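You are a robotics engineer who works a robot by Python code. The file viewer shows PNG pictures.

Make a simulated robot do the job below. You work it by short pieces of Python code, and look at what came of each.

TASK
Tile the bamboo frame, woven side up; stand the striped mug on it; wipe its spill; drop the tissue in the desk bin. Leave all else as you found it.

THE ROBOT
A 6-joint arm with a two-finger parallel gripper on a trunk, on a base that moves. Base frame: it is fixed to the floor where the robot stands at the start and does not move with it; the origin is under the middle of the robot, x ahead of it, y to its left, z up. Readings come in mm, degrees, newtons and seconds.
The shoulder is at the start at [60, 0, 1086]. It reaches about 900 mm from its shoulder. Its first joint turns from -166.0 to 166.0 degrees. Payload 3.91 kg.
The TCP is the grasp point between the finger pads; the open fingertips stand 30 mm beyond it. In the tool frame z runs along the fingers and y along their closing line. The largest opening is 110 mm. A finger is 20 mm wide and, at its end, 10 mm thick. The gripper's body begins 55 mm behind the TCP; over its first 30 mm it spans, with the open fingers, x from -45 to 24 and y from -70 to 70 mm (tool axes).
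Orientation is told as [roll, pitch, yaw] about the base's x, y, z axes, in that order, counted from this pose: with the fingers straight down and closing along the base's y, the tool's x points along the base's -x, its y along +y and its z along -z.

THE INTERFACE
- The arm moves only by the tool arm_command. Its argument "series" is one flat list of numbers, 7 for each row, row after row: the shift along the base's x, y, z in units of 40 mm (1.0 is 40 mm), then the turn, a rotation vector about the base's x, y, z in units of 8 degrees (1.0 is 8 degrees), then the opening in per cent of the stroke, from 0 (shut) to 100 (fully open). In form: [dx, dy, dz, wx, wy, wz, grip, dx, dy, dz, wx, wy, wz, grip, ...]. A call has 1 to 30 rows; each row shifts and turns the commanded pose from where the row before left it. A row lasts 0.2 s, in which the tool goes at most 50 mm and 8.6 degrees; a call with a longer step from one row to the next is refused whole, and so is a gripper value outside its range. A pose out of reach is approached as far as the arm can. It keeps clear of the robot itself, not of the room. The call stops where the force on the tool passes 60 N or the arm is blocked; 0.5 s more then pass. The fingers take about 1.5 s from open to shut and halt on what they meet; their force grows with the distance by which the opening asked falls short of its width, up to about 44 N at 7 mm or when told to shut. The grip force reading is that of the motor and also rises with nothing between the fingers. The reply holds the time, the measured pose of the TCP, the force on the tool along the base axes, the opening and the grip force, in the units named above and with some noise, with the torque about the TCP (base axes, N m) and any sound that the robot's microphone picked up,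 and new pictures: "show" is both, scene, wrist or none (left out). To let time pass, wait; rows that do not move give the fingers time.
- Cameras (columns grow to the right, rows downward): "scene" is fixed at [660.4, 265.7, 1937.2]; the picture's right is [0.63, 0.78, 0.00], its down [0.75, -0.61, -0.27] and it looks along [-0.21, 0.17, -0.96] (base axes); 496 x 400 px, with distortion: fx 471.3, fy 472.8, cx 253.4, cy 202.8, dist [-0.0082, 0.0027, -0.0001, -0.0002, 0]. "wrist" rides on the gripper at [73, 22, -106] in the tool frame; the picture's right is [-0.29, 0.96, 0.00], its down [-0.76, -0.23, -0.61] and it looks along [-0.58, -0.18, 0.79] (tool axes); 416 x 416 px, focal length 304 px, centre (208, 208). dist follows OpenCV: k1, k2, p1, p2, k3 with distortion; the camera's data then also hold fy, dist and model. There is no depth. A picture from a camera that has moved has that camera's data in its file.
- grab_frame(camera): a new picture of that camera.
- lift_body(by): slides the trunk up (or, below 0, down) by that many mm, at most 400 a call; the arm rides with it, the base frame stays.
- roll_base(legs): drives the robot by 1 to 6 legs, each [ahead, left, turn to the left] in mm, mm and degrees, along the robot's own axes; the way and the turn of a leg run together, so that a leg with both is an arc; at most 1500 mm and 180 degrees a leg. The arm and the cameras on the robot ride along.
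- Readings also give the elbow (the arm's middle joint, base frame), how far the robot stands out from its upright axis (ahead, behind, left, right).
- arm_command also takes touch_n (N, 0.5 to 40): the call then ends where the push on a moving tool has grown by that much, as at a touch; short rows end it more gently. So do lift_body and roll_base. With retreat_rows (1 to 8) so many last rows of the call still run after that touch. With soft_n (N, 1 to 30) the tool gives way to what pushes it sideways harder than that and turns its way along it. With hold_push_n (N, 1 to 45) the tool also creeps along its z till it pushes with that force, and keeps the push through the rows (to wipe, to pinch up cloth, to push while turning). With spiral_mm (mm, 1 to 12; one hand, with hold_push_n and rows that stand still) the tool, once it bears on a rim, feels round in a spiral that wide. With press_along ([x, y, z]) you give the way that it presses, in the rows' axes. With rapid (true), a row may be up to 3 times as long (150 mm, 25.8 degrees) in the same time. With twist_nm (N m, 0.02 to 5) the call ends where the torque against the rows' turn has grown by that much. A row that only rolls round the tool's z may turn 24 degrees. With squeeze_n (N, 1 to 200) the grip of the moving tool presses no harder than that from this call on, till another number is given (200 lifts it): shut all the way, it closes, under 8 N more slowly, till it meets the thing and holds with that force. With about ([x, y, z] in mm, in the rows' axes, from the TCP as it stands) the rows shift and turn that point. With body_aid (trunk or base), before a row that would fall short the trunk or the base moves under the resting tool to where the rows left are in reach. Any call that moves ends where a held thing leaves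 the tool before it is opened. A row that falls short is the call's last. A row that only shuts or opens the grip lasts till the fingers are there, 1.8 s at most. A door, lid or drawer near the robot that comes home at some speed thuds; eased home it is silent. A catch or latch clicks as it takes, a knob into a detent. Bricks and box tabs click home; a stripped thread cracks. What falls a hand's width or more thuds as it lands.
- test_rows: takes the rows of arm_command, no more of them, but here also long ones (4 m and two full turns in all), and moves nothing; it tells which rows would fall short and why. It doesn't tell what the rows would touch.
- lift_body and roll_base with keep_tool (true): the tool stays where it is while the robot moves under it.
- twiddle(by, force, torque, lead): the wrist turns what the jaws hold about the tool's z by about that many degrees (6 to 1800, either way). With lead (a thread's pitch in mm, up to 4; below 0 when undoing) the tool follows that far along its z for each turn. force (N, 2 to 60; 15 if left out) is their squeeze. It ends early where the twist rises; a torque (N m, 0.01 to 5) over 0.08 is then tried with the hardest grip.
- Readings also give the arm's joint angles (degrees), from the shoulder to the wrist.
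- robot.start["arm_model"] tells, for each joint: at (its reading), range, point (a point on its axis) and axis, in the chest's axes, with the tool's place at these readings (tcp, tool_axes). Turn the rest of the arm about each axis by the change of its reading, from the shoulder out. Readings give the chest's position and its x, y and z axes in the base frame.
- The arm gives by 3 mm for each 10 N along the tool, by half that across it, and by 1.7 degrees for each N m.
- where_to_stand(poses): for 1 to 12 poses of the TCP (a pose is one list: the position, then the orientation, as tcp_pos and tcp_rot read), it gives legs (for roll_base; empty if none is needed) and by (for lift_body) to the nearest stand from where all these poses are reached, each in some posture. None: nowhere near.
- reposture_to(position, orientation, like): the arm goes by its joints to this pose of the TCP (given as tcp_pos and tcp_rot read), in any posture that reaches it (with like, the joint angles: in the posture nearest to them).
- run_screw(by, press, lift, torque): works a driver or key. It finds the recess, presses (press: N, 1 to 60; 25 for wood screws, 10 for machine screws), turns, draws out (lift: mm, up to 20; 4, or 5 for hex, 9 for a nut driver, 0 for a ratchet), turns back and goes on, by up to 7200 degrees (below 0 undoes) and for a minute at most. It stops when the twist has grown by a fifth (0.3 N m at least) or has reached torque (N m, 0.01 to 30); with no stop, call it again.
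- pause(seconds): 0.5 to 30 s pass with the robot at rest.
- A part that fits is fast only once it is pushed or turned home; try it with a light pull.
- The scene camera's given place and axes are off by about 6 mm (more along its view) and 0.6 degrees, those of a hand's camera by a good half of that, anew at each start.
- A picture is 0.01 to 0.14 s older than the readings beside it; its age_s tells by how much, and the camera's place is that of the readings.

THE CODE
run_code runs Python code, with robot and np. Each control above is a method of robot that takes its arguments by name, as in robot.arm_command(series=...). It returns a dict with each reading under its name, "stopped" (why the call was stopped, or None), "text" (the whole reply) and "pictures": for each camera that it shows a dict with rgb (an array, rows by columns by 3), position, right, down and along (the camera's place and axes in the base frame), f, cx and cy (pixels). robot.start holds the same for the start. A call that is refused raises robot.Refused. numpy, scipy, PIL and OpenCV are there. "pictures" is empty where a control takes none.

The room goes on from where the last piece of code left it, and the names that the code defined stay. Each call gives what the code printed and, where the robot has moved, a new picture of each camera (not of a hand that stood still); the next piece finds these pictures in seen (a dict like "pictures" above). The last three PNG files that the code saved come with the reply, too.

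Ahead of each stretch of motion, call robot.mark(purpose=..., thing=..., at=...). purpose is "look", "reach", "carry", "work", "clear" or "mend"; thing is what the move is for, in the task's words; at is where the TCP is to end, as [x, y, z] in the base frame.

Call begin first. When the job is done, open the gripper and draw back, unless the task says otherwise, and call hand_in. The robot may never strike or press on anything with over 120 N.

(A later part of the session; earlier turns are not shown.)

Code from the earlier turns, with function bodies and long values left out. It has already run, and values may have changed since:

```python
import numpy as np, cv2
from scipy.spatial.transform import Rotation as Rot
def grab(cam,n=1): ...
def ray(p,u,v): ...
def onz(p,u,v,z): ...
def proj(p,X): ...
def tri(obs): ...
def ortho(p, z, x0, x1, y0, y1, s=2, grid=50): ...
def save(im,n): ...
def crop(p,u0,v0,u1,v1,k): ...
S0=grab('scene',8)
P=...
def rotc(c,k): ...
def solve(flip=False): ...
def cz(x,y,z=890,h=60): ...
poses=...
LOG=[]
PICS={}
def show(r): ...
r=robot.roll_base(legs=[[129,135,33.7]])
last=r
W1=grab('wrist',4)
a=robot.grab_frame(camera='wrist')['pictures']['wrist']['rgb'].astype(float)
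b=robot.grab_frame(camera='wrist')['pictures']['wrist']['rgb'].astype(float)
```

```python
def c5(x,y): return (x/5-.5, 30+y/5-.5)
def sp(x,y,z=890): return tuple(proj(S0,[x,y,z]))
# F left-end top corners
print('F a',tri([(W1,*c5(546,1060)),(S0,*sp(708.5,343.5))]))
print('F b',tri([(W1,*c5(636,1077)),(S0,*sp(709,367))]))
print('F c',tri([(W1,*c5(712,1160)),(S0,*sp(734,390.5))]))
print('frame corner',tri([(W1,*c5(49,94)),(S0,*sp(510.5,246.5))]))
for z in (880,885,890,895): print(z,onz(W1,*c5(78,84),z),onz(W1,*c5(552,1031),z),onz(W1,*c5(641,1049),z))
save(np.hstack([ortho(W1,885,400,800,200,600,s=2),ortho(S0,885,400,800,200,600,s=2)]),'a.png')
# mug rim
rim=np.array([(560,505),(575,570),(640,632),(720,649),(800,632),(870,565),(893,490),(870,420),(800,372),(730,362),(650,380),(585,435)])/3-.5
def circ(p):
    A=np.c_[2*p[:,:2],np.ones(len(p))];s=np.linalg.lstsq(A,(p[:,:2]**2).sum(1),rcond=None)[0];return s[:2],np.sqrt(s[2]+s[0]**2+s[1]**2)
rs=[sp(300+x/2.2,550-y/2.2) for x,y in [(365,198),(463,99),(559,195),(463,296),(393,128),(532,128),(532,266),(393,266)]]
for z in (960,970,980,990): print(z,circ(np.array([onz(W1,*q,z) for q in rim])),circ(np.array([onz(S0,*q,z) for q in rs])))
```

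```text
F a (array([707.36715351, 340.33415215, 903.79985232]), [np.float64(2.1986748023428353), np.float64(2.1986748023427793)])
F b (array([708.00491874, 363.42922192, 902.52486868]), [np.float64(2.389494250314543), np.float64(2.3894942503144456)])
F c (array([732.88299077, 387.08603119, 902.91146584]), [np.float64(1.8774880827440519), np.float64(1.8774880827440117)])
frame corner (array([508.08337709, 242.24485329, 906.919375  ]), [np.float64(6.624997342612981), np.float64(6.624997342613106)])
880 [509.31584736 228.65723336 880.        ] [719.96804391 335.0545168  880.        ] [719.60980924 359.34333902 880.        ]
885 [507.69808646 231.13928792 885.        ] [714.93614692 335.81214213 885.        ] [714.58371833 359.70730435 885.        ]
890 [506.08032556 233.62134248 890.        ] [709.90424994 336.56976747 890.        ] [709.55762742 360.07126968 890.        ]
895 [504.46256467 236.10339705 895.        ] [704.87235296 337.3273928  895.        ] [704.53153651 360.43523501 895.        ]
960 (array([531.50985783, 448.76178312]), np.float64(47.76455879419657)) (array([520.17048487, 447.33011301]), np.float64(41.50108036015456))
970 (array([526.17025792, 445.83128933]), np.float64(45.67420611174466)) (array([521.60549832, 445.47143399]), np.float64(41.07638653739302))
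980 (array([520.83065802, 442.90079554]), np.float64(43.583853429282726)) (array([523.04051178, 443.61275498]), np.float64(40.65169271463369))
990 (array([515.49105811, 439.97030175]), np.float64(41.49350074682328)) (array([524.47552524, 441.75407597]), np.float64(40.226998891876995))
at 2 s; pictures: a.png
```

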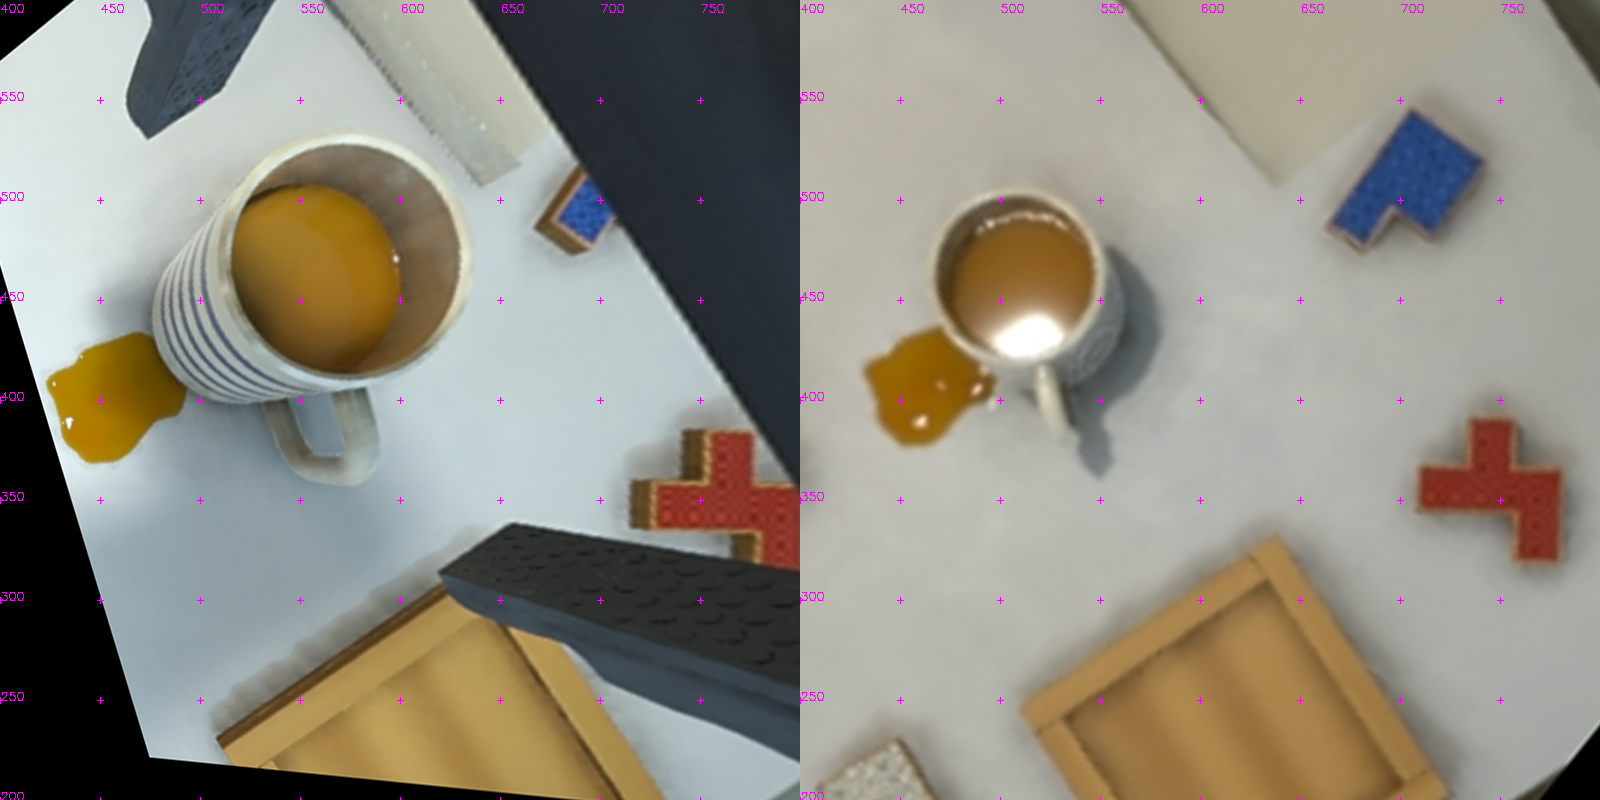

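```python
R0=np.diag([-1.,1,-1])
def Rm(rpy): return Rot.from_euler('xyz',rpy,degrees=True)
cmd={'p':np.array(last['tcp_pos'],float),'R':Rm(last['tcp_rot']),'g':100.}
def sync(r):
    cmd['p']=np.array(r['tcp_pos'],float); cmd['R']=Rm(r['tcp_rot'])
def curve(pts,rad=40):
    pts=[np.array(p,float) for p in pts]; out=[pts[0]]
    for i in range(1,len(pts)-1):
        a,b,c=pts[i-1:i+2]; la=np.linalg.norm(b-a); lc=np.linalg.norm(c-b)
        p0=b+(a-b)/la*min(rad,la*(.5 if i>1 else .7)); p2=b+(c-b)/lc*min(rad,lc*(.5 if i<len(pts)-2 else .7))
        out+=[(1-t)**2*p0+2*t*(1-t)*b+t*t*p2 for t in np.linspace(0,1,15)]
    out.append(pts[-1]); out=np.array(out)
    s=np.r_[0,np.cumsum(np.linalg.norm(np.diff(out,axis=0),axis=1)+1e-9)]
    return out,s
def ease(n,k=3):
    w=np.array([min(1,(i+1)/(k+.5),(n-i)/(k+.5)) for i in range(n)]); return np.r_[0,np.cumsum(w)]/w.sum()
def plan(pts,rpy=None,g=None,v=42,w=8.2,rad=50,lead=0,tail=0,k=2,glead=0):
    pts=np.atleast_2d(np.array(pts,float))
    c,s=curve([cmd['p']]+list(pts),rad)
    R1=cmd['R'] if rpy is None else (rpy if isinstance(rpy,Rot) else Rm(rpy))
    rv=(R1*cmd['R'].inv()).as_rotvec(degrees=True); ang=np.linalg.norm(rv)
    g1=cmd['g'] if g is None else g
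    n=1+lead+tail
    while True:
        e=ease(n,k); er=np.r_[np.zeros(lead),ease(n-lead-tail,1),np.ones(tail)]
        if np.diff(e).max()*s[-1]<=v and np.diff(er).max()*ang<=w: break
        n+=1
    Pp=np.stack([np.interp(e*s[-1],s,c[:,i]) for i in range(3)],1)
    rows=[]
    for i in range(n):
        rows.append(list((Pp[i+1]-Pp[i])/40)+list(rv*(er[i+1]-er[i])/8)+[g1 if i>=glead else cmd['g']])
    return rows
def run(rows,quiet=False,**kw):
    global last
    for i in range(0,len(rows),30):
        ch=rows[i:i+30]
        r=robot.arm_command(series=[float(x) for row in ch for x in row],**kw)
        for row in ch:
            cmd['p']=cmd['p']+np.array(row[:3])*40; cmd['R']=Rot.from_rotvec(np.array(row[3:6])*8,degrees=True)*cmd['R']; cmd['g']=row[6]
        last=r; LOG.append(r['text'])
        if r['stopped']: sync(r); break
    if not quiet: show(r); print('  cmd',cmd['p'].round(2),cmd['R'].as_euler('xyz',degrees=True).round(2))
    return r
def test(rows): print(robot.test_rows(series=[float(x) for row in rows[:30] for x in row])['text'])
def snap(name,n=4):
    p=grab('wrist',n); p['tcp']=(list(last['tcp_pos']),list(last['tcp_rot'])); p['width']=last['width']; PICS[name]=p; return p
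T=Rm(W1['tcp'][1]).as_matrix()@R0
for q in [(10,-55,30),(-10,-55,30),(10,55,30),(-10,55,30)]: print(q,(proj(W1,np.array(W1['tcp'][0])+T@q)+.5)*3)
rows=plan([[650,372,1075],[744,352,985]],[0,0,89],g=84,rad=80); print(len(rows)); test(rows)
robot.mark(purpose='reach',thing='red tile',at=[744,352,927])
run(rows); p=snap('F1'); save(crop(p,0,0,416,300,3),'a.png')
```

```text
(10, -55, 30) [319.03125526 531.42344809]
(-10, -55, 30) [370.92612398 618.89817782]
(10, 55, 30) [962.78958901 352.40205843]
(-10, 55, 30) [971.92557115 464.78039243]
9
every row is in reach
{'time_s': 4.4, 'tcp_pos': [743.4, 350.7, 986.2], 'tcp_rot': [0.4, 0.1, 89.3], 'wrist_force': [1.1, -0.2, 0.6], 'moment': [-0.02, -0.02, 0.02], 'width': 91.9, 'finger_force': 0.0, 'joint angles': [19.9, 61.6, 0.0, 39.4, 0.1, 79.2, -75.4], 'stopped': None}
  > joints allow a turn about the tool's z of: [240.0, -90.0]
  cmd [744. 352. 985.] [ 0.  0. 89.]
at 4 s; pictures: scene, wrist, a.png
```

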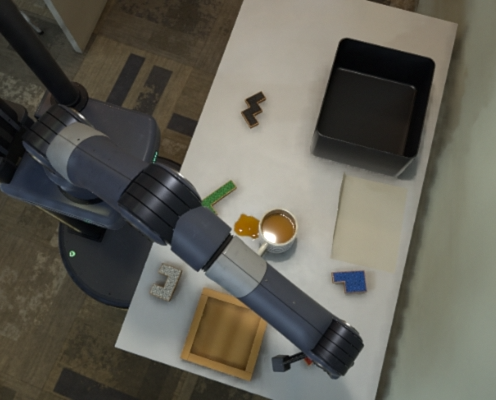

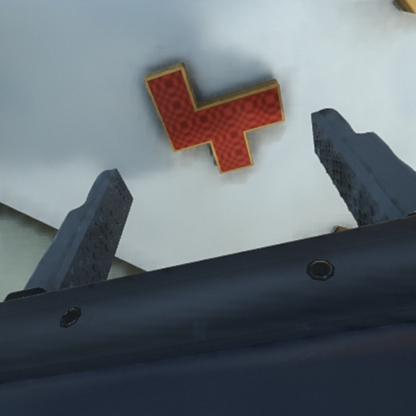

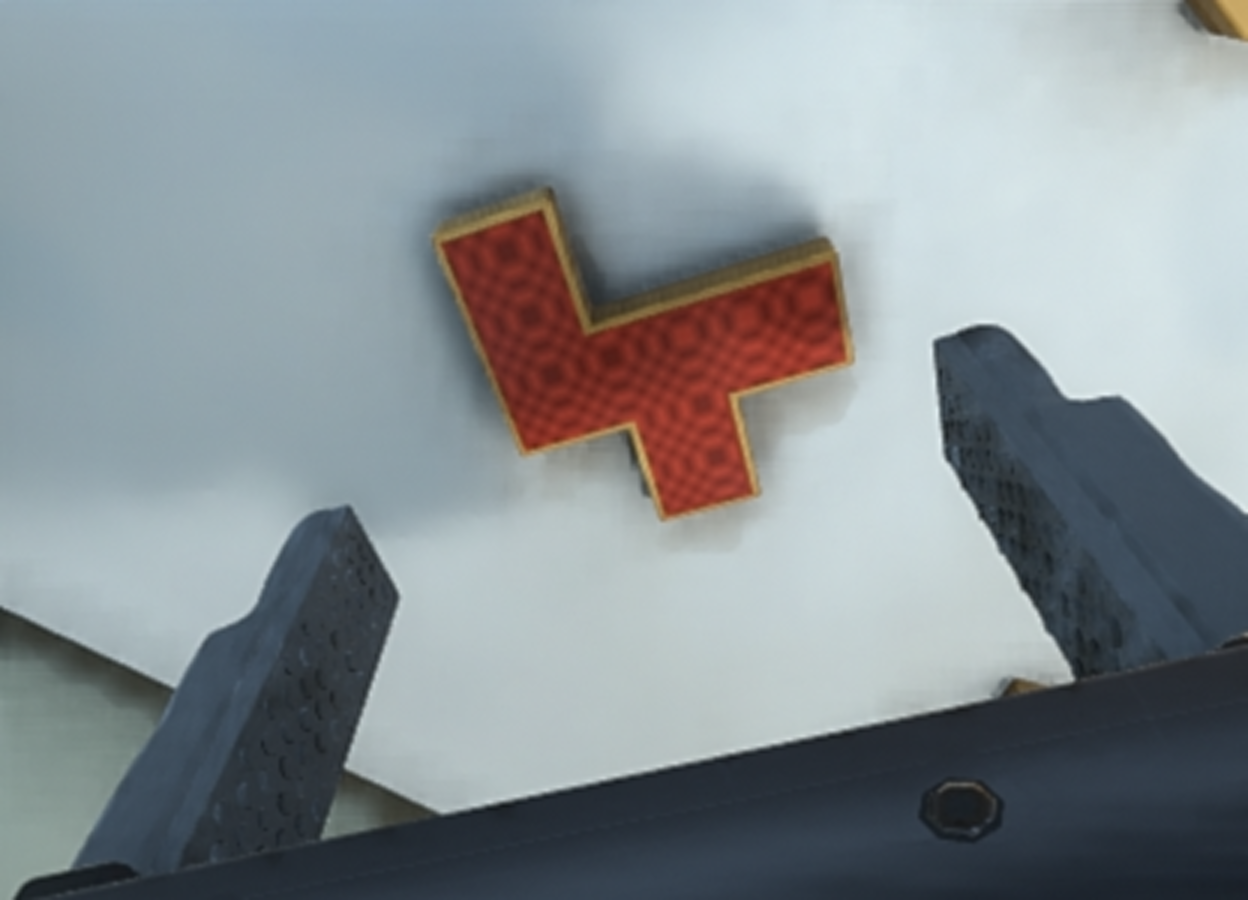

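```python
from scipy.optimize import least_squares
from scipy.ndimage import map_coordinates
def outline(cells):
    E={}
    S=set(cells)
    for x,y in cells:
        if (x,y-1) not in S:E[(x,y)]=(x+1,y)
        if (x+1,y) not in S:E[(x+1,y)]=(x+1,y+1)
        if (x,y+1) not in S:E[(x+1,y+1)]=(x,y+1)
        if (x-1,y) not in S:E[(x,y+1)]=(x,y)
    v=[min(E)]
    while E[v[-1]]!=v[0]: v.append(E[v[-1]])
    v=np.array(v,float); a=v-np.roll(v,1,0); b=np.roll(v,-1,0)-v
    k=np.abs((a*b).sum(1))<.5
    n=np.c_[-a[:,1],a[:,0]]+np.c_[-b[:,1],b[:,0]]
    return v[k],n[k]
OUT={n:outline(c) for n,c in P.items()}
GP={'F':(1.5,1.5),'U':(1.25,1.5),'P':(0.55,1.5),'L':(0.5,2.0),'W':(1.0,1.5)}  # grasp points in cells = tile origin
def rot2(a): a=np.radians(a); return np.array([[np.cos(a),-np.sin(a)],[np.sin(a),np.cos(a)]])
def poly(n,pose,z,c=24.,d=1.5,tilt=(0,0)):
    v,nn=OUT[n]; q=((v-GP[n])*c+nn*d)@rot2(pose[2]).T
    return np.c_[q+np.array(pose[:2]),z+q@np.array(tilt)]
def camc(p,h,e=None):
    # h: shift in camera axes(3), rotvec deg(3), focal scale
    A=np.array([p['right'],p['down'],p['along']],float).T
    U,_,Vt=np.linalg.svd(A); A=U@Vt
    pos=np.array(p['position'])+A@h[:3]; B=A@Rot.from_rotvec(h[3:6],degrees=True).as_matrix()
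    if e is not None:
        Re=Rot.from_rotvec(e[3:6],degrees=True).as_matrix(); t=np.array(p['tcp'][0]); pos=t+Re@(pos-t)+e[:3]; B=Re@B
    q=dict(p); q.update(position=pos,right=B[:,0],down=B[:,1],along=B[:,2],f=p['f']*(1+h[6])); return q
def samp(im,uv): return np.stack([map_coordinates(im[...,c],[uv[...,1],uv[...,0]],order=3,mode='nearest') for c in range(3)],-1)
def feat(n,c):
    R,G,B=c[...,0],c[...,1],c[...,2]
    return {'F':G,'L':R,'P':R,'W':R,'U':-B}[n]
def isin(n,c):
    R,G,B=c[...,0],c[...,1],c[...,2]
    return {'F':(R>1.7*G)&(R>60),'L':(G>1.2*R)&(G>1.15*B),'P':(B>1.6*R)&(B>85),'W':(R<85)&(R>B-12),'U':(B>90)&(R>100)}[n]
def isbam(c): 
    R,G,B=c[...,0],c[...,1],c[...,2]
    return (R>B+12)&(R>80)
def edges(p,n,uvp,rng=2.5,step=2.,marg=3.):
    im=p['f32']; obs=[]; ts=np.arange(-rng-3,rng+3.01,.1)
    for i in range(len(uvp)):
        a,b=uvp[i],uvp[(i+1)%len(uvp)]; L=np.linalg.norm(b-a); t=(b-a)/L; o=np.array([-t[1],t[0]])
        if L<2*marg+1: continue
        ss=np.arange(marg,L-marg+.01,step); base=a+ss[:,None]*t
        C=np.mean([samp(im,base[:,None]+k*t+ts[None,:,None]*o) for k in(-.7,0,.7)],0)
        f=feat(n,C); g=f[:,10:]-f[:,:-10]; tg=ts[5:-5]; g[:,np.abs(tg)>rng]=-1e9
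        for j in range(len(ss)):
            k=g[j].argmax(); u=base[j]+tg[k]*o
            if g[j,k]<12 or abs(tg[k])>rng-.15 or u.min()<2 or u.max()>413: continue
            if not isin(n,C[j,k+5-28:k+5-15].mean(0)): continue
            if not isbam(C[j,k+5+6:k+5+14].mean(0)): continue
            obs.append((i,*u))
    return np.array(obs).reshape(-1,3)
def eres(uvp,obs):
    i=obs[:,0].astype(int); a=uvp[i]; b=uvp[(i+1)%len(uvp)]; t=b-a; t/=np.linalg.norm(t,axis=1)[:,None]
    d=obs[:,1:]-a; return d[:,1]*t[:,0]-d[:,0]*t[:,1]
def draw(p,polys=(),pts=(),k=3,box=(0,0,416,300),col=(0,255,255)):
    im=np.ascontiguousarray(crop(p,*box,k)); o=np.array(box[:2])
    for q in polys: cv2.polylines(im,[np.round(((q-o+.5)*k-.5)*16).astype(np.int32)],True,col,1,cv2.LINE_AA,4)
    for q in pts: cv2.circle(im,tuple(int(x) for x in np.round(((q-o+.5)*k-.5)*16)),16,(255,0,255),-1,cv2.LINE_AA,4)
    return im
def coarse(p,n,pose,z,h,c=24.,d=1.5):
    # mask overlap start
    q=camc(p,h); m=isin(n,cv2.GaussianBlur(p['f32'],(0,0),.8)).astype(np.float32)*2-1
    v=np.array([(x+a,y+b) for x,y in P[n] for a in np.linspace(.1,.9,5) for b in np.linspace(.1,.9,5)]); best=None
    m=cv2.GaussianBlur(m,(0,0),2)
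    for da in np.arange(-4,4.1,1):
        w=((v-GP[n])*c)@rot2(pose[2]+da).T+np.array(pose[:2])
        D=np.array([(a,b) for a in np.arange(-14,14.1,.7) for b in np.arange(-14,14.1,.7)])
        X=w[None]+D[:,None]; uv=proj(q,np.concatenate([X,np.full(X.shape[:2]+(1,),z)],-1))
        sc=map_coordinates(m,[uv[...,1],uv[...,0]],order=1,cval=-1).sum(1); k=sc.argmax()
        if best is None or sc[k]>best[0]: best=(sc[k],np.array([pose[0]+D[k,0],pose[1]+D[k,1],pose[2]+da]))
    return best[1]
def fit1(p,n,pose,z,h,c=24.,d=1.5,freez=True,co=True,rngs=(4,2.5,1.5)):
    q=camc(p,h)
    if co: pose=coarse(p,n,pose,z,h,c,d)
    x=np.r_[pose,z,d]
    for rng in rngs:
        obs=edges(p,n,proj(q,poly(n,x[:3],x[3],c,x[4])),rng)
        f=lambda x:np.r_[eres(proj(q,poly(n,x[:3],x[3],c,x[4])),obs),(x[3]-z)*(.02 if freez else 100),(x[4]-d)*1]
        x=least_squares(f,x,loss='soft_l1',f_scale=.3).x
    return x,obs,np.std(f(x)[:-2])
H=np.zeros(7)
OBS=[]
ims=[]
for nm in ['W1','F1']:
    x,obs,sd=fit1(PICS[nm],'F',[744,352,-1],903,H); print(nm,x.round(2),len(obs),sd)
    OBS.append((nm,'F','F0',obs)); ims.append(draw(PICS[nm],[],obs[:,1:]))
save(ims[0],'a.png');save(ims[1],'b.png')
save(np.vstack([np.hstack([crop(W1,80,160,140,220,10),crop(W1,315,95,375,155,10)]),np.hstack([crop(PICS['F1'],90,160,150,220,10),crop(PICS['F1'],300,100,360,160,10)])]),'c.png')
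```

```text
W1 [731.49 349.63  -0.98 913.75   2.31] 48 0.22435070973045548
F1 [ 7.3355e+02  3.4511e+02 -7.1000e-01  9.1707e+02  2.0800e+00] 200 0.09011241035830601
at 4 s; pictures: a.png, b.png, c.png
```

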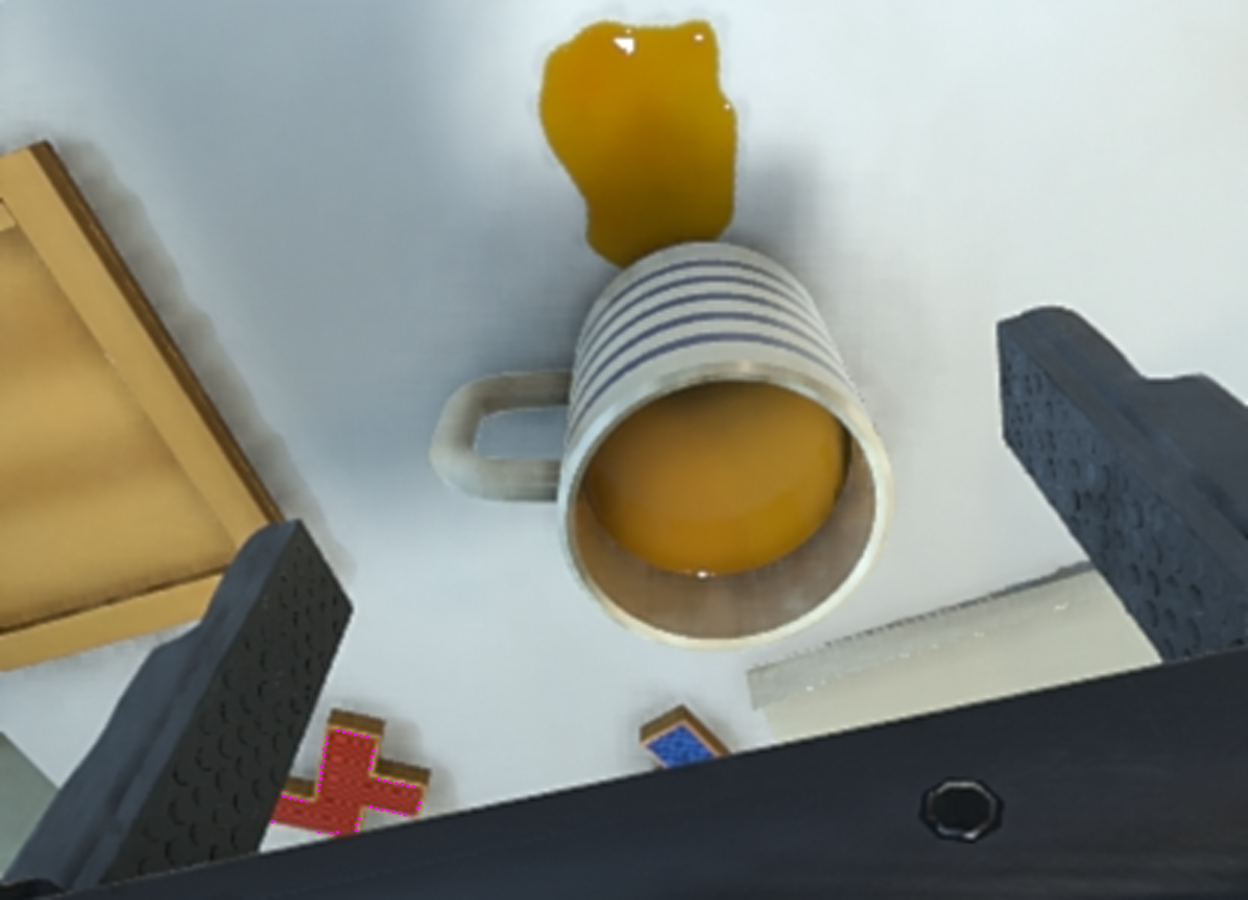

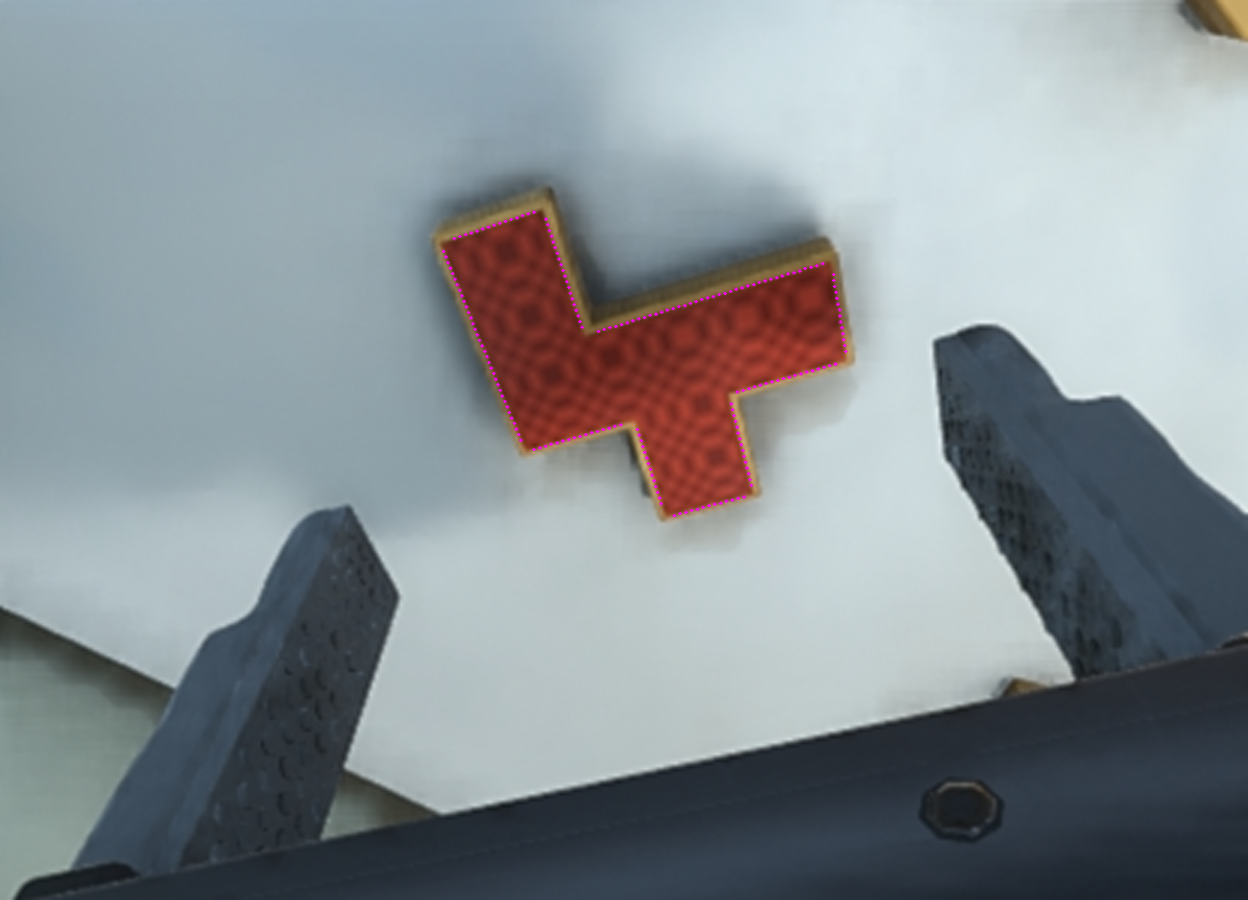

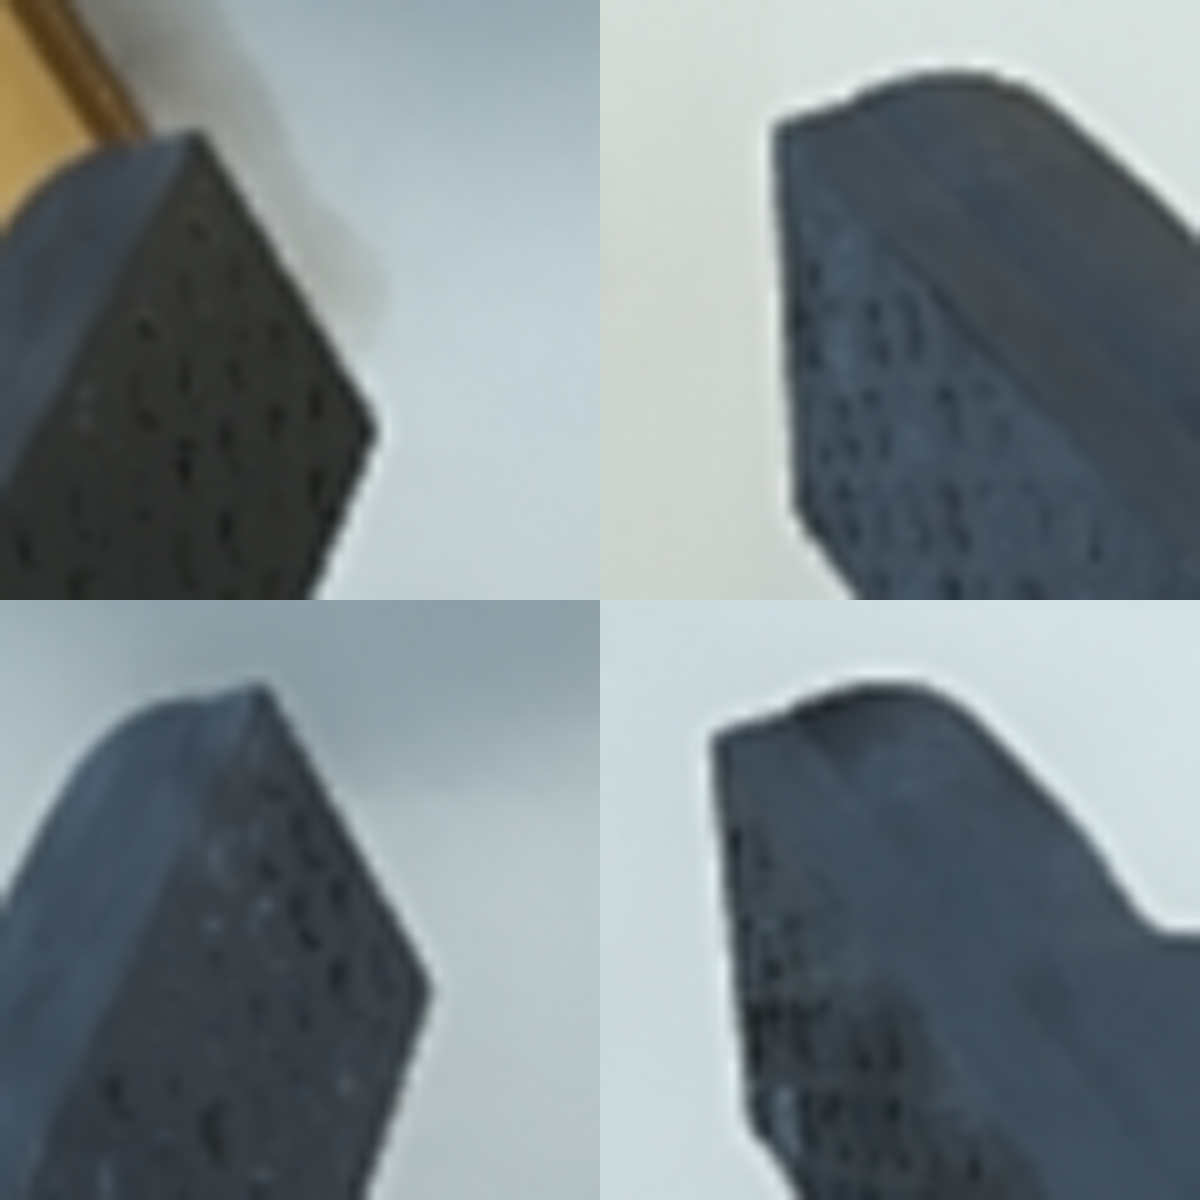

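```python
np.set_printoptions(suppress=True,linewidth=150)
FING=[('W1',110.0,[(80+20.0-.5,160+12.8-.5),(80+38.0-.5,160+42.8-.5),(315+17.2-.5,95+12.3-.5),(315+19.6-.5,95+51.5-.5)]),
      ('F1',92.15,[(90+26.5-.5,160+8.0-.5),(90+43.5-.5,160+38.7-.5),(300+10.9-.5,100+13.5-.5),(300+15.0-.5,100+52.0-.5)])]
VAR={'H':(np.zeros(7),np.array([3,3,7,.35,.35,.35,.004])),'c':(np.array([24.]),np.array([.4])),'ztop':(np.array([904.]),np.array([10.])),
     'fing':(np.array([0,10,30,0.,0]),np.array([.3,.7,.5,1.5,.1])),'F0':(np.array([744,352,-1.]),np.array([30,30,10.]))}
for n in P: VAR['d'+n]=(np.array([2.]),np.array([.5]))
VAL={}
EXTRA=[]   # (function(V,cam)->residuals, picture names)
ESIG=np.array([.2,.2,.2,.06,.06,.06])
def toolT(p,e=None):
    R=Rm(p['tcp'][1]).as_matrix()@R0; return np.array(p['tcp'][0]),R
def ba(verbose=True):
    names=sorted(set([o[0] for o in OBS]+[n for f,ns in EXTRA for n in ns]))
    var=dict(VAR)
    for n in names: var['e'+n]=(np.zeros(6),ESIG)
    keys=list(var); idx={}; k=0
    for n in keys: idx[n]=slice(k,k+len(var[n][0])); k+=len(var[n][0])
    x0=np.concatenate([var[n][0] for n in keys]); sg=np.concatenate([var[n][1] for n in keys])
    xs=np.concatenate([VAL.get(n,var[n][0]) for n in keys])
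    lite={n:{k:v for k,v in PICS[n].items() if k not in('rgb','f32','r')} for n in PICS}
    def f(x,parts=False):
        V={n:x[idx[n]] for n in keys}; cams={n:camc(lite[n],V['H'],V['e'+n]) for n in names}; res={}
        for nm,n,key,obs in OBS:
            v=V[key]
            pl=poly(n,v[:3],V['ztop'][0],V['c'][0],V['d'+n][0]) if key.endswith('0') else (poly(n,v[:3],V['zin'][0],V['c'][0],V['d'+n][0]) if len(v)==3 else poly(n,v[:3],v[3],V['c'][0],V['d'+n][0],v[4:6]))
            res[nm+key]=eres(proj(cams[nm],pl),obs)/.45
        for nm,w,uv in FING:
            t,R=toolT(lite[nm]); fx,hw,fz,go,fy=V['fing']; y=(w+go)/2
            X=t+np.array([(fx+hw,fy-y,fz),(fx-hw,fy-y,fz),(fx+hw,fy+y,fz),(fx-hw,fy+y,fz)])@R.T
            res['fing'+nm]=np.nan_to_num((proj(camc(lite[nm],V['H']),X)-np.array(uv)).ravel()/.35)
        for i,(g,ns) in enumerate(EXTRA): res['x%d'%i]=np.atleast_1d(g(V,cams))
        if parts: return res
        return np.concatenate([(x-x0)/sg]+list(res.values()))
    s=least_squares(f,xs,x_scale=sg,max_nfev=30)
    sd=np.sqrt(np.diag(np.linalg.inv(s.jac.T@s.jac)))
    for n in keys:
        VAL[n]=s.x[idx[n]]
        if verbose is True or (verbose and n in verbose): print(n,VAL[n].round(3 if n=='H' else 2),'+-',sd[idx[n]].round(2))
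    if verbose: print({k:round(float(np.sqrt(np.mean(v**2))),2) for k,v in f(s.x,True).items()})
ba()
```

```text
H [-0.968  0.237 11.67  -0.366  0.031  0.016 -0.002] +- [0.42 0.54 1.46 0.13 0.14 0.07 0.  ]
c [23.77] +- [0.12]
ztop [910.31] +- [1.22]
fing [-0.    9.47 29.99 -0.31  0.01] +- [0.3  0.11 0.5  0.94 0.1 ]
F0 [736.65 351.91  -0.74] +- [0.28 0.63 0.11]
dL [2.] +- [0.5]
dF [2.06] +- [0.04]
dP [2.] +- [0.5]
dU [2.] +- [0.5]
dW [2.] +- [0.5]
eF1 [-0.03 -0.03 -0.07 -0.03 -0.   -0.01] +- [0.2  0.2  0.2  0.06 0.06 0.06]
eW1 [ 0.03  0.03  0.07 -0.   -0.05  0.02] +- [0.2  0.2  0.2  0.06 0.06 0.06]
{'W1F0': 0.6, 'F1F0': 0.22, 'fingW1': 2.04, 'fingF1': 2.04}
at 4 s; pictures: none, as the robot has not moved
```

```python
robot.mark(purpose='reach',thing='red tile',at=[737,352,935])
run(plan([[737.2,352.8,940]],[0,0,89],v=25)); p=snap('F2')
x,obs,sd=fit1(p,'F',VAL['F0'],VAL['ztop'][0],VAL['H'],VAL['c'][0],2.); print(x,len(obs),sd)
OBS.append(('F2','F','F0',obs)); ba()
save(draw(p,[],obs[:,1:],k=4,box=(80,60,380,280)),'a.png')
```

```text
{'time_s': 5.3, 'tcp_pos': [738.3, 350.9, 941.1], 'tcp_rot': [0.4, 0.1, 89.2], 'wrist_force': [-0.6, -0.7, 0.6], 'moment': [-0.01, -0.02, -0.02], 'width': 91.9, 'finger_force': 0.2, 'joint angles': [19.6, 63.5, 0.0, 43.8, 0.1, 72.9, -75.1], 'stopped': None}
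  > joints allow a turn about the tool's z of: [240.0, -90.0]
  cmd [737.2 352.8 940. ] [ 0.  0. 89.]
[736.96706834 351.79732864  -1.16677584 909.42343104   1.98213405] 245 0.13472135581859068
H [-0.603  0.74  10.71  -0.196 -0.093 -0.07  -0.   ] +- [0.35 0.48 1.35 0.09 0.11 0.07 0.  ]
c [23.83] +- [0.1]
ztop [909.98] +- [1.15]
fing [ 0.03  9.51 30.    0.23  0.03] +- [0.3 0.1 0.5 0.9 0.1]
F0 [736.77 351.57  -0.92] +- [0.24 0.59 0.09]
dL [2.] +- [0.5]
dF [2.02] +- [0.02]
dP [2.] +- [0.5]
dU [2.] +- [0.5]
dW [2.] +- [0.5]
eF1 [ 0.06 -0.19 -0.21 -0.02  0.01 -0.13] +- [0.16 0.15 0.17 0.06 0.06 0.05]
eF2 [-0.1   0.08  0.11 -0.05 -0.03  0.12] +- [0.15 0.16 0.17 0.06 0.06 0.05]
eW1 [ 0.05  0.1   0.1   0.02 -0.07  0.05] +- [0.2  0.19 0.2  0.06 0.06 0.06]
{'W1F0': 0.65, 'F1F0': 0.25, 'F2F0': 0.27, 'fingW1': 2.07, 'fingF1': 2.07}
at 5 s; pictures: scene, wrist, a.png
```

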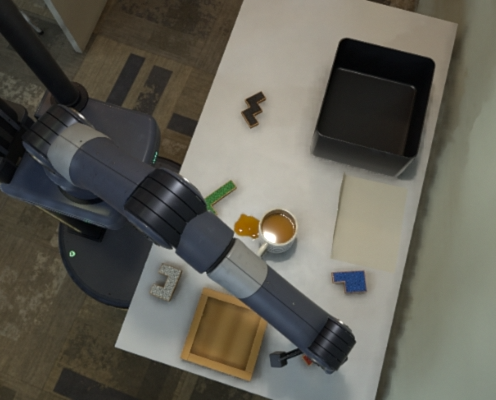

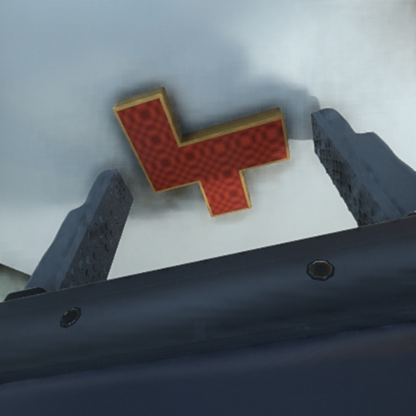

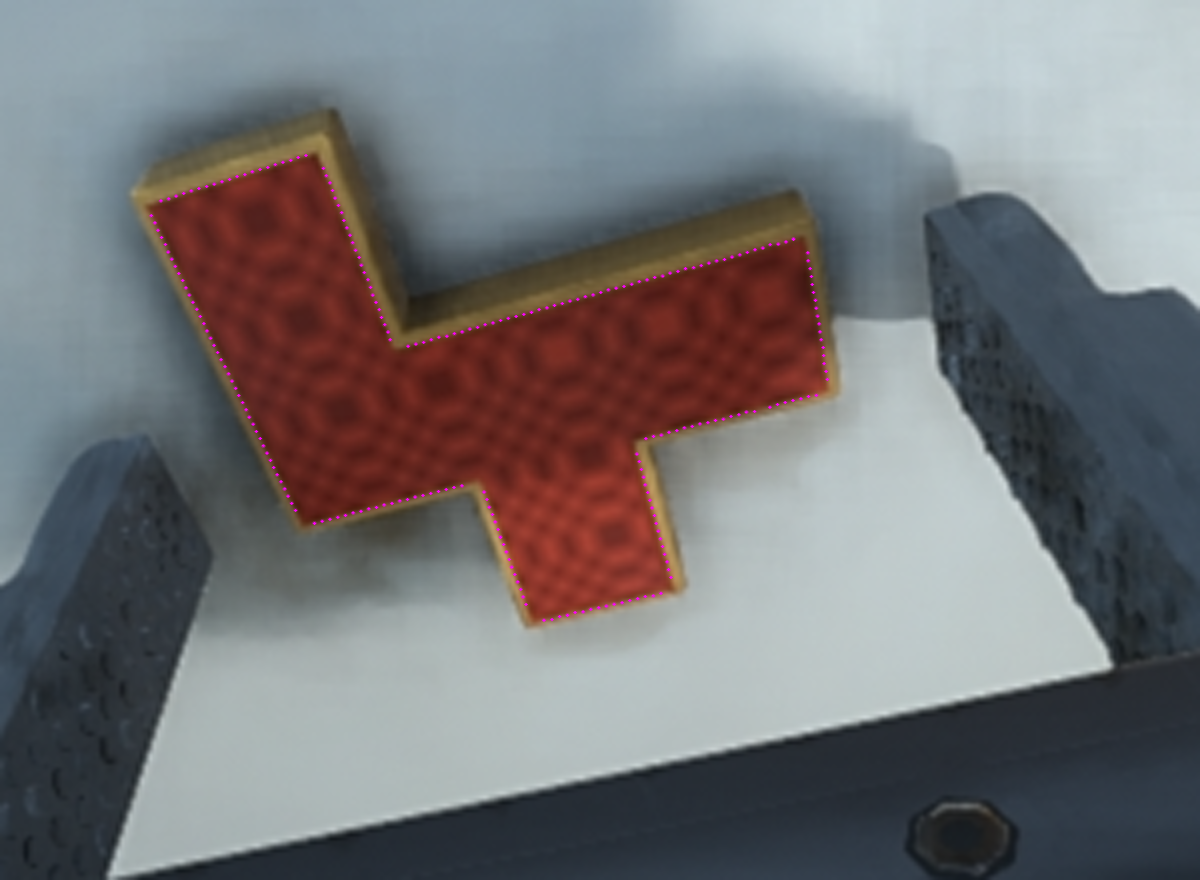

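```python
def row(d=(0,0,0),w=(0,0,0),g=None): return list(np.array(d,float)/40)+list(np.array(w,float)/8)+[cmd['g'] if g is None else g]
r=run([row((-.5,.3,-4),(-.2,0,0),76),row((-.5,.3,-3),(-.1,0,0),76)]+[row((0,0,-1.5),g=76)]*9,touch_n=3); p=snap('F3')
x,obs,sd=fit1(p,'F',VAL['F0'],VAL['ztop'][0],VAL['H'],VAL['c'][0],2.); print(x,len(obs),sd)
ESIG=np.array([.3,.3,.3,.15,.15,.15])
OBS.append(('F3','F','F0',obs)); ba()
save(draw(p,[],obs[:,1:],k=4,box=(80,60,380,280)),'a.png'); print(r['text'])
```

```text
{'time_s': 7.2, 'tcp_pos': [736.4, 352.5, 930.1], 'tcp_rot': [0.0, 0.4, 89.2], 'wrist_force': [0.3, -0.2, -0.3], 'moment': [0.0, 0.01, 0.01], 'width': 84.0, 'finger_force': 0.1, 'joint angles': [19.4, 64.0, 0.0, 44.8, -0.3, 71.3, -74.7], 'stopped': "stopped in row 7: the force on the tool changed by as much as was asked; the commanded pose now lies on the row's line, as far along as the tool got"}
  > joints allow a turn about the tool's z of: [240.0, -90.0]
  > stopped in row 7: the force on the tool changed by as much as was asked; the commanded pose now lies on the row's line, as far along as the tool got
  cmd [736.4 352.5 930.1] [ 0.   0.4 89.2]
[735.10768707 350.90563121  -1.0092744  909.3747589    1.98963258] 252 0.11801849911447382
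H [-0.763  1.05  10.996 -0.038 -0.061 -0.03   0.001] +- [0.38 0.5  1.39 0.1  0.12 0.07 0.  ]
c [23.8] +- [0.11]
ztop [909.6] +- [1.21]
fing [ 0.07  9.48 30.01 -0.05  0.  ] +- [0.3  0.11 0.5  0.92 0.1 ]
F0 [736.3  351.38  -0.95] +- [0.28 0.63 0.11]
dL [2.] +- [0.5]
dF [2.02] +- [0.02]
dP [2.] +- [0.5]
dU [2.] +- [0.5]
dW [2.] +- [0.5]
eF1 [-0.37 -0.32 -0.38 -0.06  0.04 -0.21] +- [0.22 0.21 0.24 0.12 0.12 0.1 ]
eF2 [-0.65 -0.17 -0.04 -0.05 -0.01  0.16] +- [0.19 0.18 0.19 0.11 0.12 0.1 ]
eF3 [ 1.07  0.47  0.34 -0.06 -0.1   0.04] +- [0.19 0.19 0.2  0.11 0.12 0.09]
eW1 [-0.05  0.02  0.08  0.   -0.17  0.04] +- [0.3  0.29 0.29 0.13 0.11 0.11]
{'W1F0': 0.67, 'F1F0': 0.23, 'F2F0': 0.25, 'F3F0': 0.25, 'fingW1': 2.05, 'fingF1': 2.02}
time_s: 7.2
tcp_pos: [736.4, 352.5, 930.1]
tcp_rot: [0.0, 0.4, 89.2]
wrist_force: [0.3, -0.2, -0.3]
moment: [0.0, 0.01, 0.01]
width: 84.0
finger_force: 0.1
joint angles: [19.4, 64.0, 0.0, 44.8, -0.3, 71.3, -74.7]
elbow: [434.0, 279.0, 1271.4]
joints allow a turn about the tool's z of: [240.0, -90.0]
trunk travel left (down, up): [-526.0, 64.0]
robot x, y, heading: [84.7, 165.7, 33.9]
stands out: [708.0, 296.0, 296.0, 296.0]
chest position: [84.0, 164.7, 1084.7]
chest axes: [[0.8311, 0.5561, -0.0012], [-0.5561, 0.8311, 0.0001], [0.0011, 0.0006, 1.0]]
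stopped in row 7: the force on the tool changed by as much as was asked; the commanded pose now lies on the row's line, as far along as the tool got
at 7 s; pictures: scene, wrist, a.png
```

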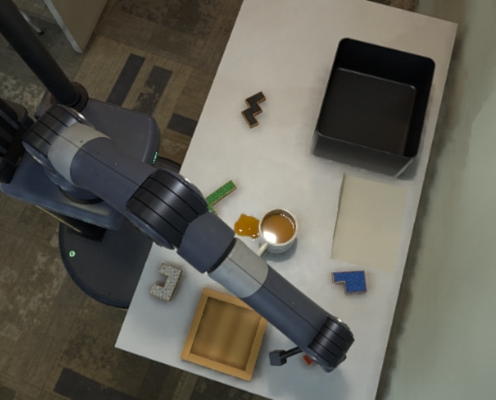

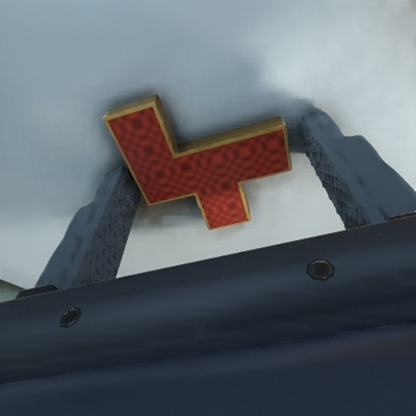

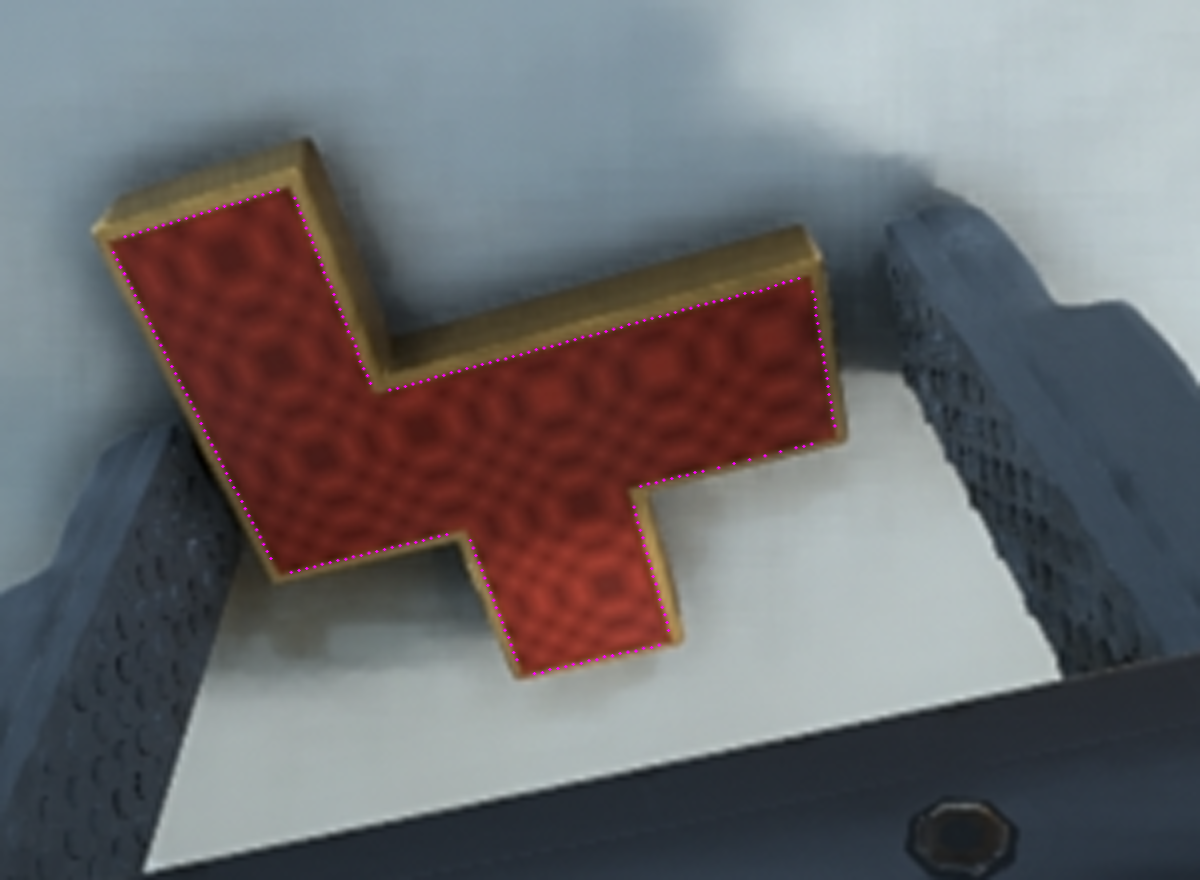

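```python
def cam(nm): return camc(PICS[nm],VAL['H'],VAL.get('e'+nm))
def prof(q,A,B,nrm,ts):
    X=A[None,None]+np.linspace(0,1,30)[:,None,None]*(B-A)+ts[None,:,None]*np.array(nrm)
    return samp(q['f32'],proj(q,X)).mean(0)
q=cam('F3'); x3=fit1(PICS['F3'],'F',VAL['F0'],VAL['ztop'][0],VAL['H'],VAL['c'][0],2.)[0]; q=camc(PICS['F3'],VAL['H'])
pl=poly('F',x3[:3],x3[3],VAL['c'][0],0)
import sys
ts=np.arange(-2,3.1,.25)
print(ts)
for i in range(len(pl)):
    a,b=pl[i],pl[(i+1)%len(pl)]; t=(b-a)/np.linalg.norm(b-a); nn=np.array([-t[1],t[0],0])
    pr=prof(q,a+4*t,b-4*t,nn,ts); print(i,nn.round(0),'R',pr[:,0].round().astype(int),'\n     B',pr[:,2].round().astype(int))
for nm,i in (('F3',0),('W1',9)):
    q=cam(nm); pl=poly('F',VAL['F0'],VAL['ztop'][0],VAL['c'][0],.6)
    a,b=pl[i],pl[(i+1)%len(pl)]; t=(b-a)/np.linalg.norm(b-a); ts=np.arange(-3,16,.5)
    pr=prof(q,a+4*t,b-6*t,(0,0,-1),ts); print(nm,[(float(u),int(v[0]),int(v[2])) for u,v in zip(ts,pr)])
save(ortho(cam('W1'),908,480,730,190,390,s=5),'a.png')
```

```text
[-2.   -1.75 -1.5  -1.25 -1.   -0.75 -0.5  -0.25  0.    0.25  0.5   0.75  1.    1.25  1.5   1.75  2.    2.25  2.5   2.75  3.  ]
0 [0. 1. 0.] R [ 71  72  75  78  80  81  82  85  93 104 111 113 113 113 114 110  99  90  87  89  91] 
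     B [40 41 43 45 45 45 43 43 47 53 57 56 54 54 54 49 37 27 23 24 26]
1 [ 1. -0.  0.] R [ 59  61  63  65  67  68  70  72  77  85  98 110 119 124 128 125 113 101  97  99 100] 
     B [47 44 42 41 41 41 40 39 38 41 48 54 59 62 64 59 46 32 28 29 31]
2 [0. 1. 0.] R [ 82  84  87  91  95  97  98  99 103 112 125 132 134 135 138 136 120 101  96 100 103] 
     B [82 75 71 69 69 70 68 66 65 68 73 75 73 73 75 73 55 35 28 29 32]
3 [-1.  0.  0.] R [ 53  51  51  50  49  48  46  44  43  47  56  72  89 103 109 107  97  86  83  85  88] 
     B [65 64 62 61 60 58 56 52 48 46 47 51 58 62 62 55 42 30 25 27 29]
4 [-0. -1.  0.] R [ 64  63  62  61  61  60  60  59  59  59  64  74  89 104 114 113 105  95  89  88  89] 
     B [57 55 54 53 53 52 51 49 46 43 42 45 53 60 63 57 44 32 24 22 23]
5 [-1.  0.  0.] R [ 96  96  96  95  95  95  95  96  98 104 112 120 129 139 146 145 134 122 115 116 120] 
     B [104 103 103 103 102 102 101  99  96  93  90  87  83  81  79  71  56  40  32  31  33]
6 [-0. -1.  0.] R [157 156 155 155 154 154 154 154 156 158 159 160 159 157 153 148 140 132 127 126 129] 
     B [157 156 156 155 154 153 152 152 151 149 145 137 127 114 100  83  66  51  41  36  36]
7 [ 1. -0.  0.] R [138 137 137 137 137 137 135 129 123 125 136 153 166 174 176 170 154 137 129 131 136] 
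     B [138 138 137 136 135 131 124 109  91  78  76  81  86  88  88  81  64  46  37  37  41]
8 [-0. -1.  0.] R [141 140 140 139 139 138 138 138 139 141 140 133 122 113 109 103  93  85  81  82  85] 
     B [139 138 137 137 136 136 135 135 135 134 129 115  96  79  66  54  39  27  21  21  23]
9 [ 1. -0.  0.] R [75 75 75 75 75 76 76 77 78 78 76 78 86 94 99 97 87 79 77 79 82] 
     B [83 82 81 81 81 81 81 80 78 72 62 54 51 52 52 48 36 26 23 24 26]
F3 [(-3.0, 98, 37), (-2.5, 108, 48), (-2.0, 113, 53), (-1.5, 113, 54), (-1.0, 112, 54), (-0.5, 112, 55), (0.0, 112, 57), (0.5, 108, 55), (1.0, 99, 50), (1.5, 90, 45), (2.0, 84, 43), (2.5, 82, 44), (3.0, 81, 45), (3.5, 81, 46), (4.0, 79, 45), (4.5, 77, 44), (5.0, 75, 43), (5.5, 73, 41), (6.0, 71, 41), (6.5, 71, 41), (7.0, 70, 40), (7.5, 69, 40), (8.0, 67, 41), (8.5, 66, 41), (9.0, 63, 43), (9.5, 62, 46), (10.0, 62, 53), (10.5, 64, 62), (11.0, 67, 70), (11.5, 67, 75), (12.0, 66, 78), (12.5, 66, 79), (13.0, 66, 81), (13.5, 66, 82), (14.0, 67, 84), (14.5, 69, 86), (15.0, 71, 88), (15.5, 73, 91)]
W1 [(-3.0, 134, 33), (-2.5, 135, 37), (-2.0, 140, 45), (-1.5, 148, 56), (-1.0, 156, 67), (-0.5, 160, 74), (0.0, 157, 75), (0.5, 146, 68), (1.0, 131, 57), (1.5, 116, 45), (2.0, 105, 37), (2.5, 97, 31), (3.0, 93, 30), (3.5, 92, 30), (4.0, 92, 32), (4.5, 93, 34), (5.0, 94, 36), (5.5, 94, 37), (6.0, 94, 38), (6.5, 92, 38), (7.0, 89, 39), (7.5, 86, 40), (8.0, 85, 43), (8.5, 86, 49), (9.0, 91, 60), (9.5, 100, 76), (10.0, 114, 95), (10.5, 129, 117), (11.0, 144, 137), (11.5, 155, 152), (12.0, 161, 162), (12.5, 162, 166), (13.0, 162, 167), (13.5, 161, 168), (14.0, 160, 168), (14.5, 160, 169), (15.0, 161, 170), (15.5, 162, 171)]
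at 7 s; pictures: a.png
```

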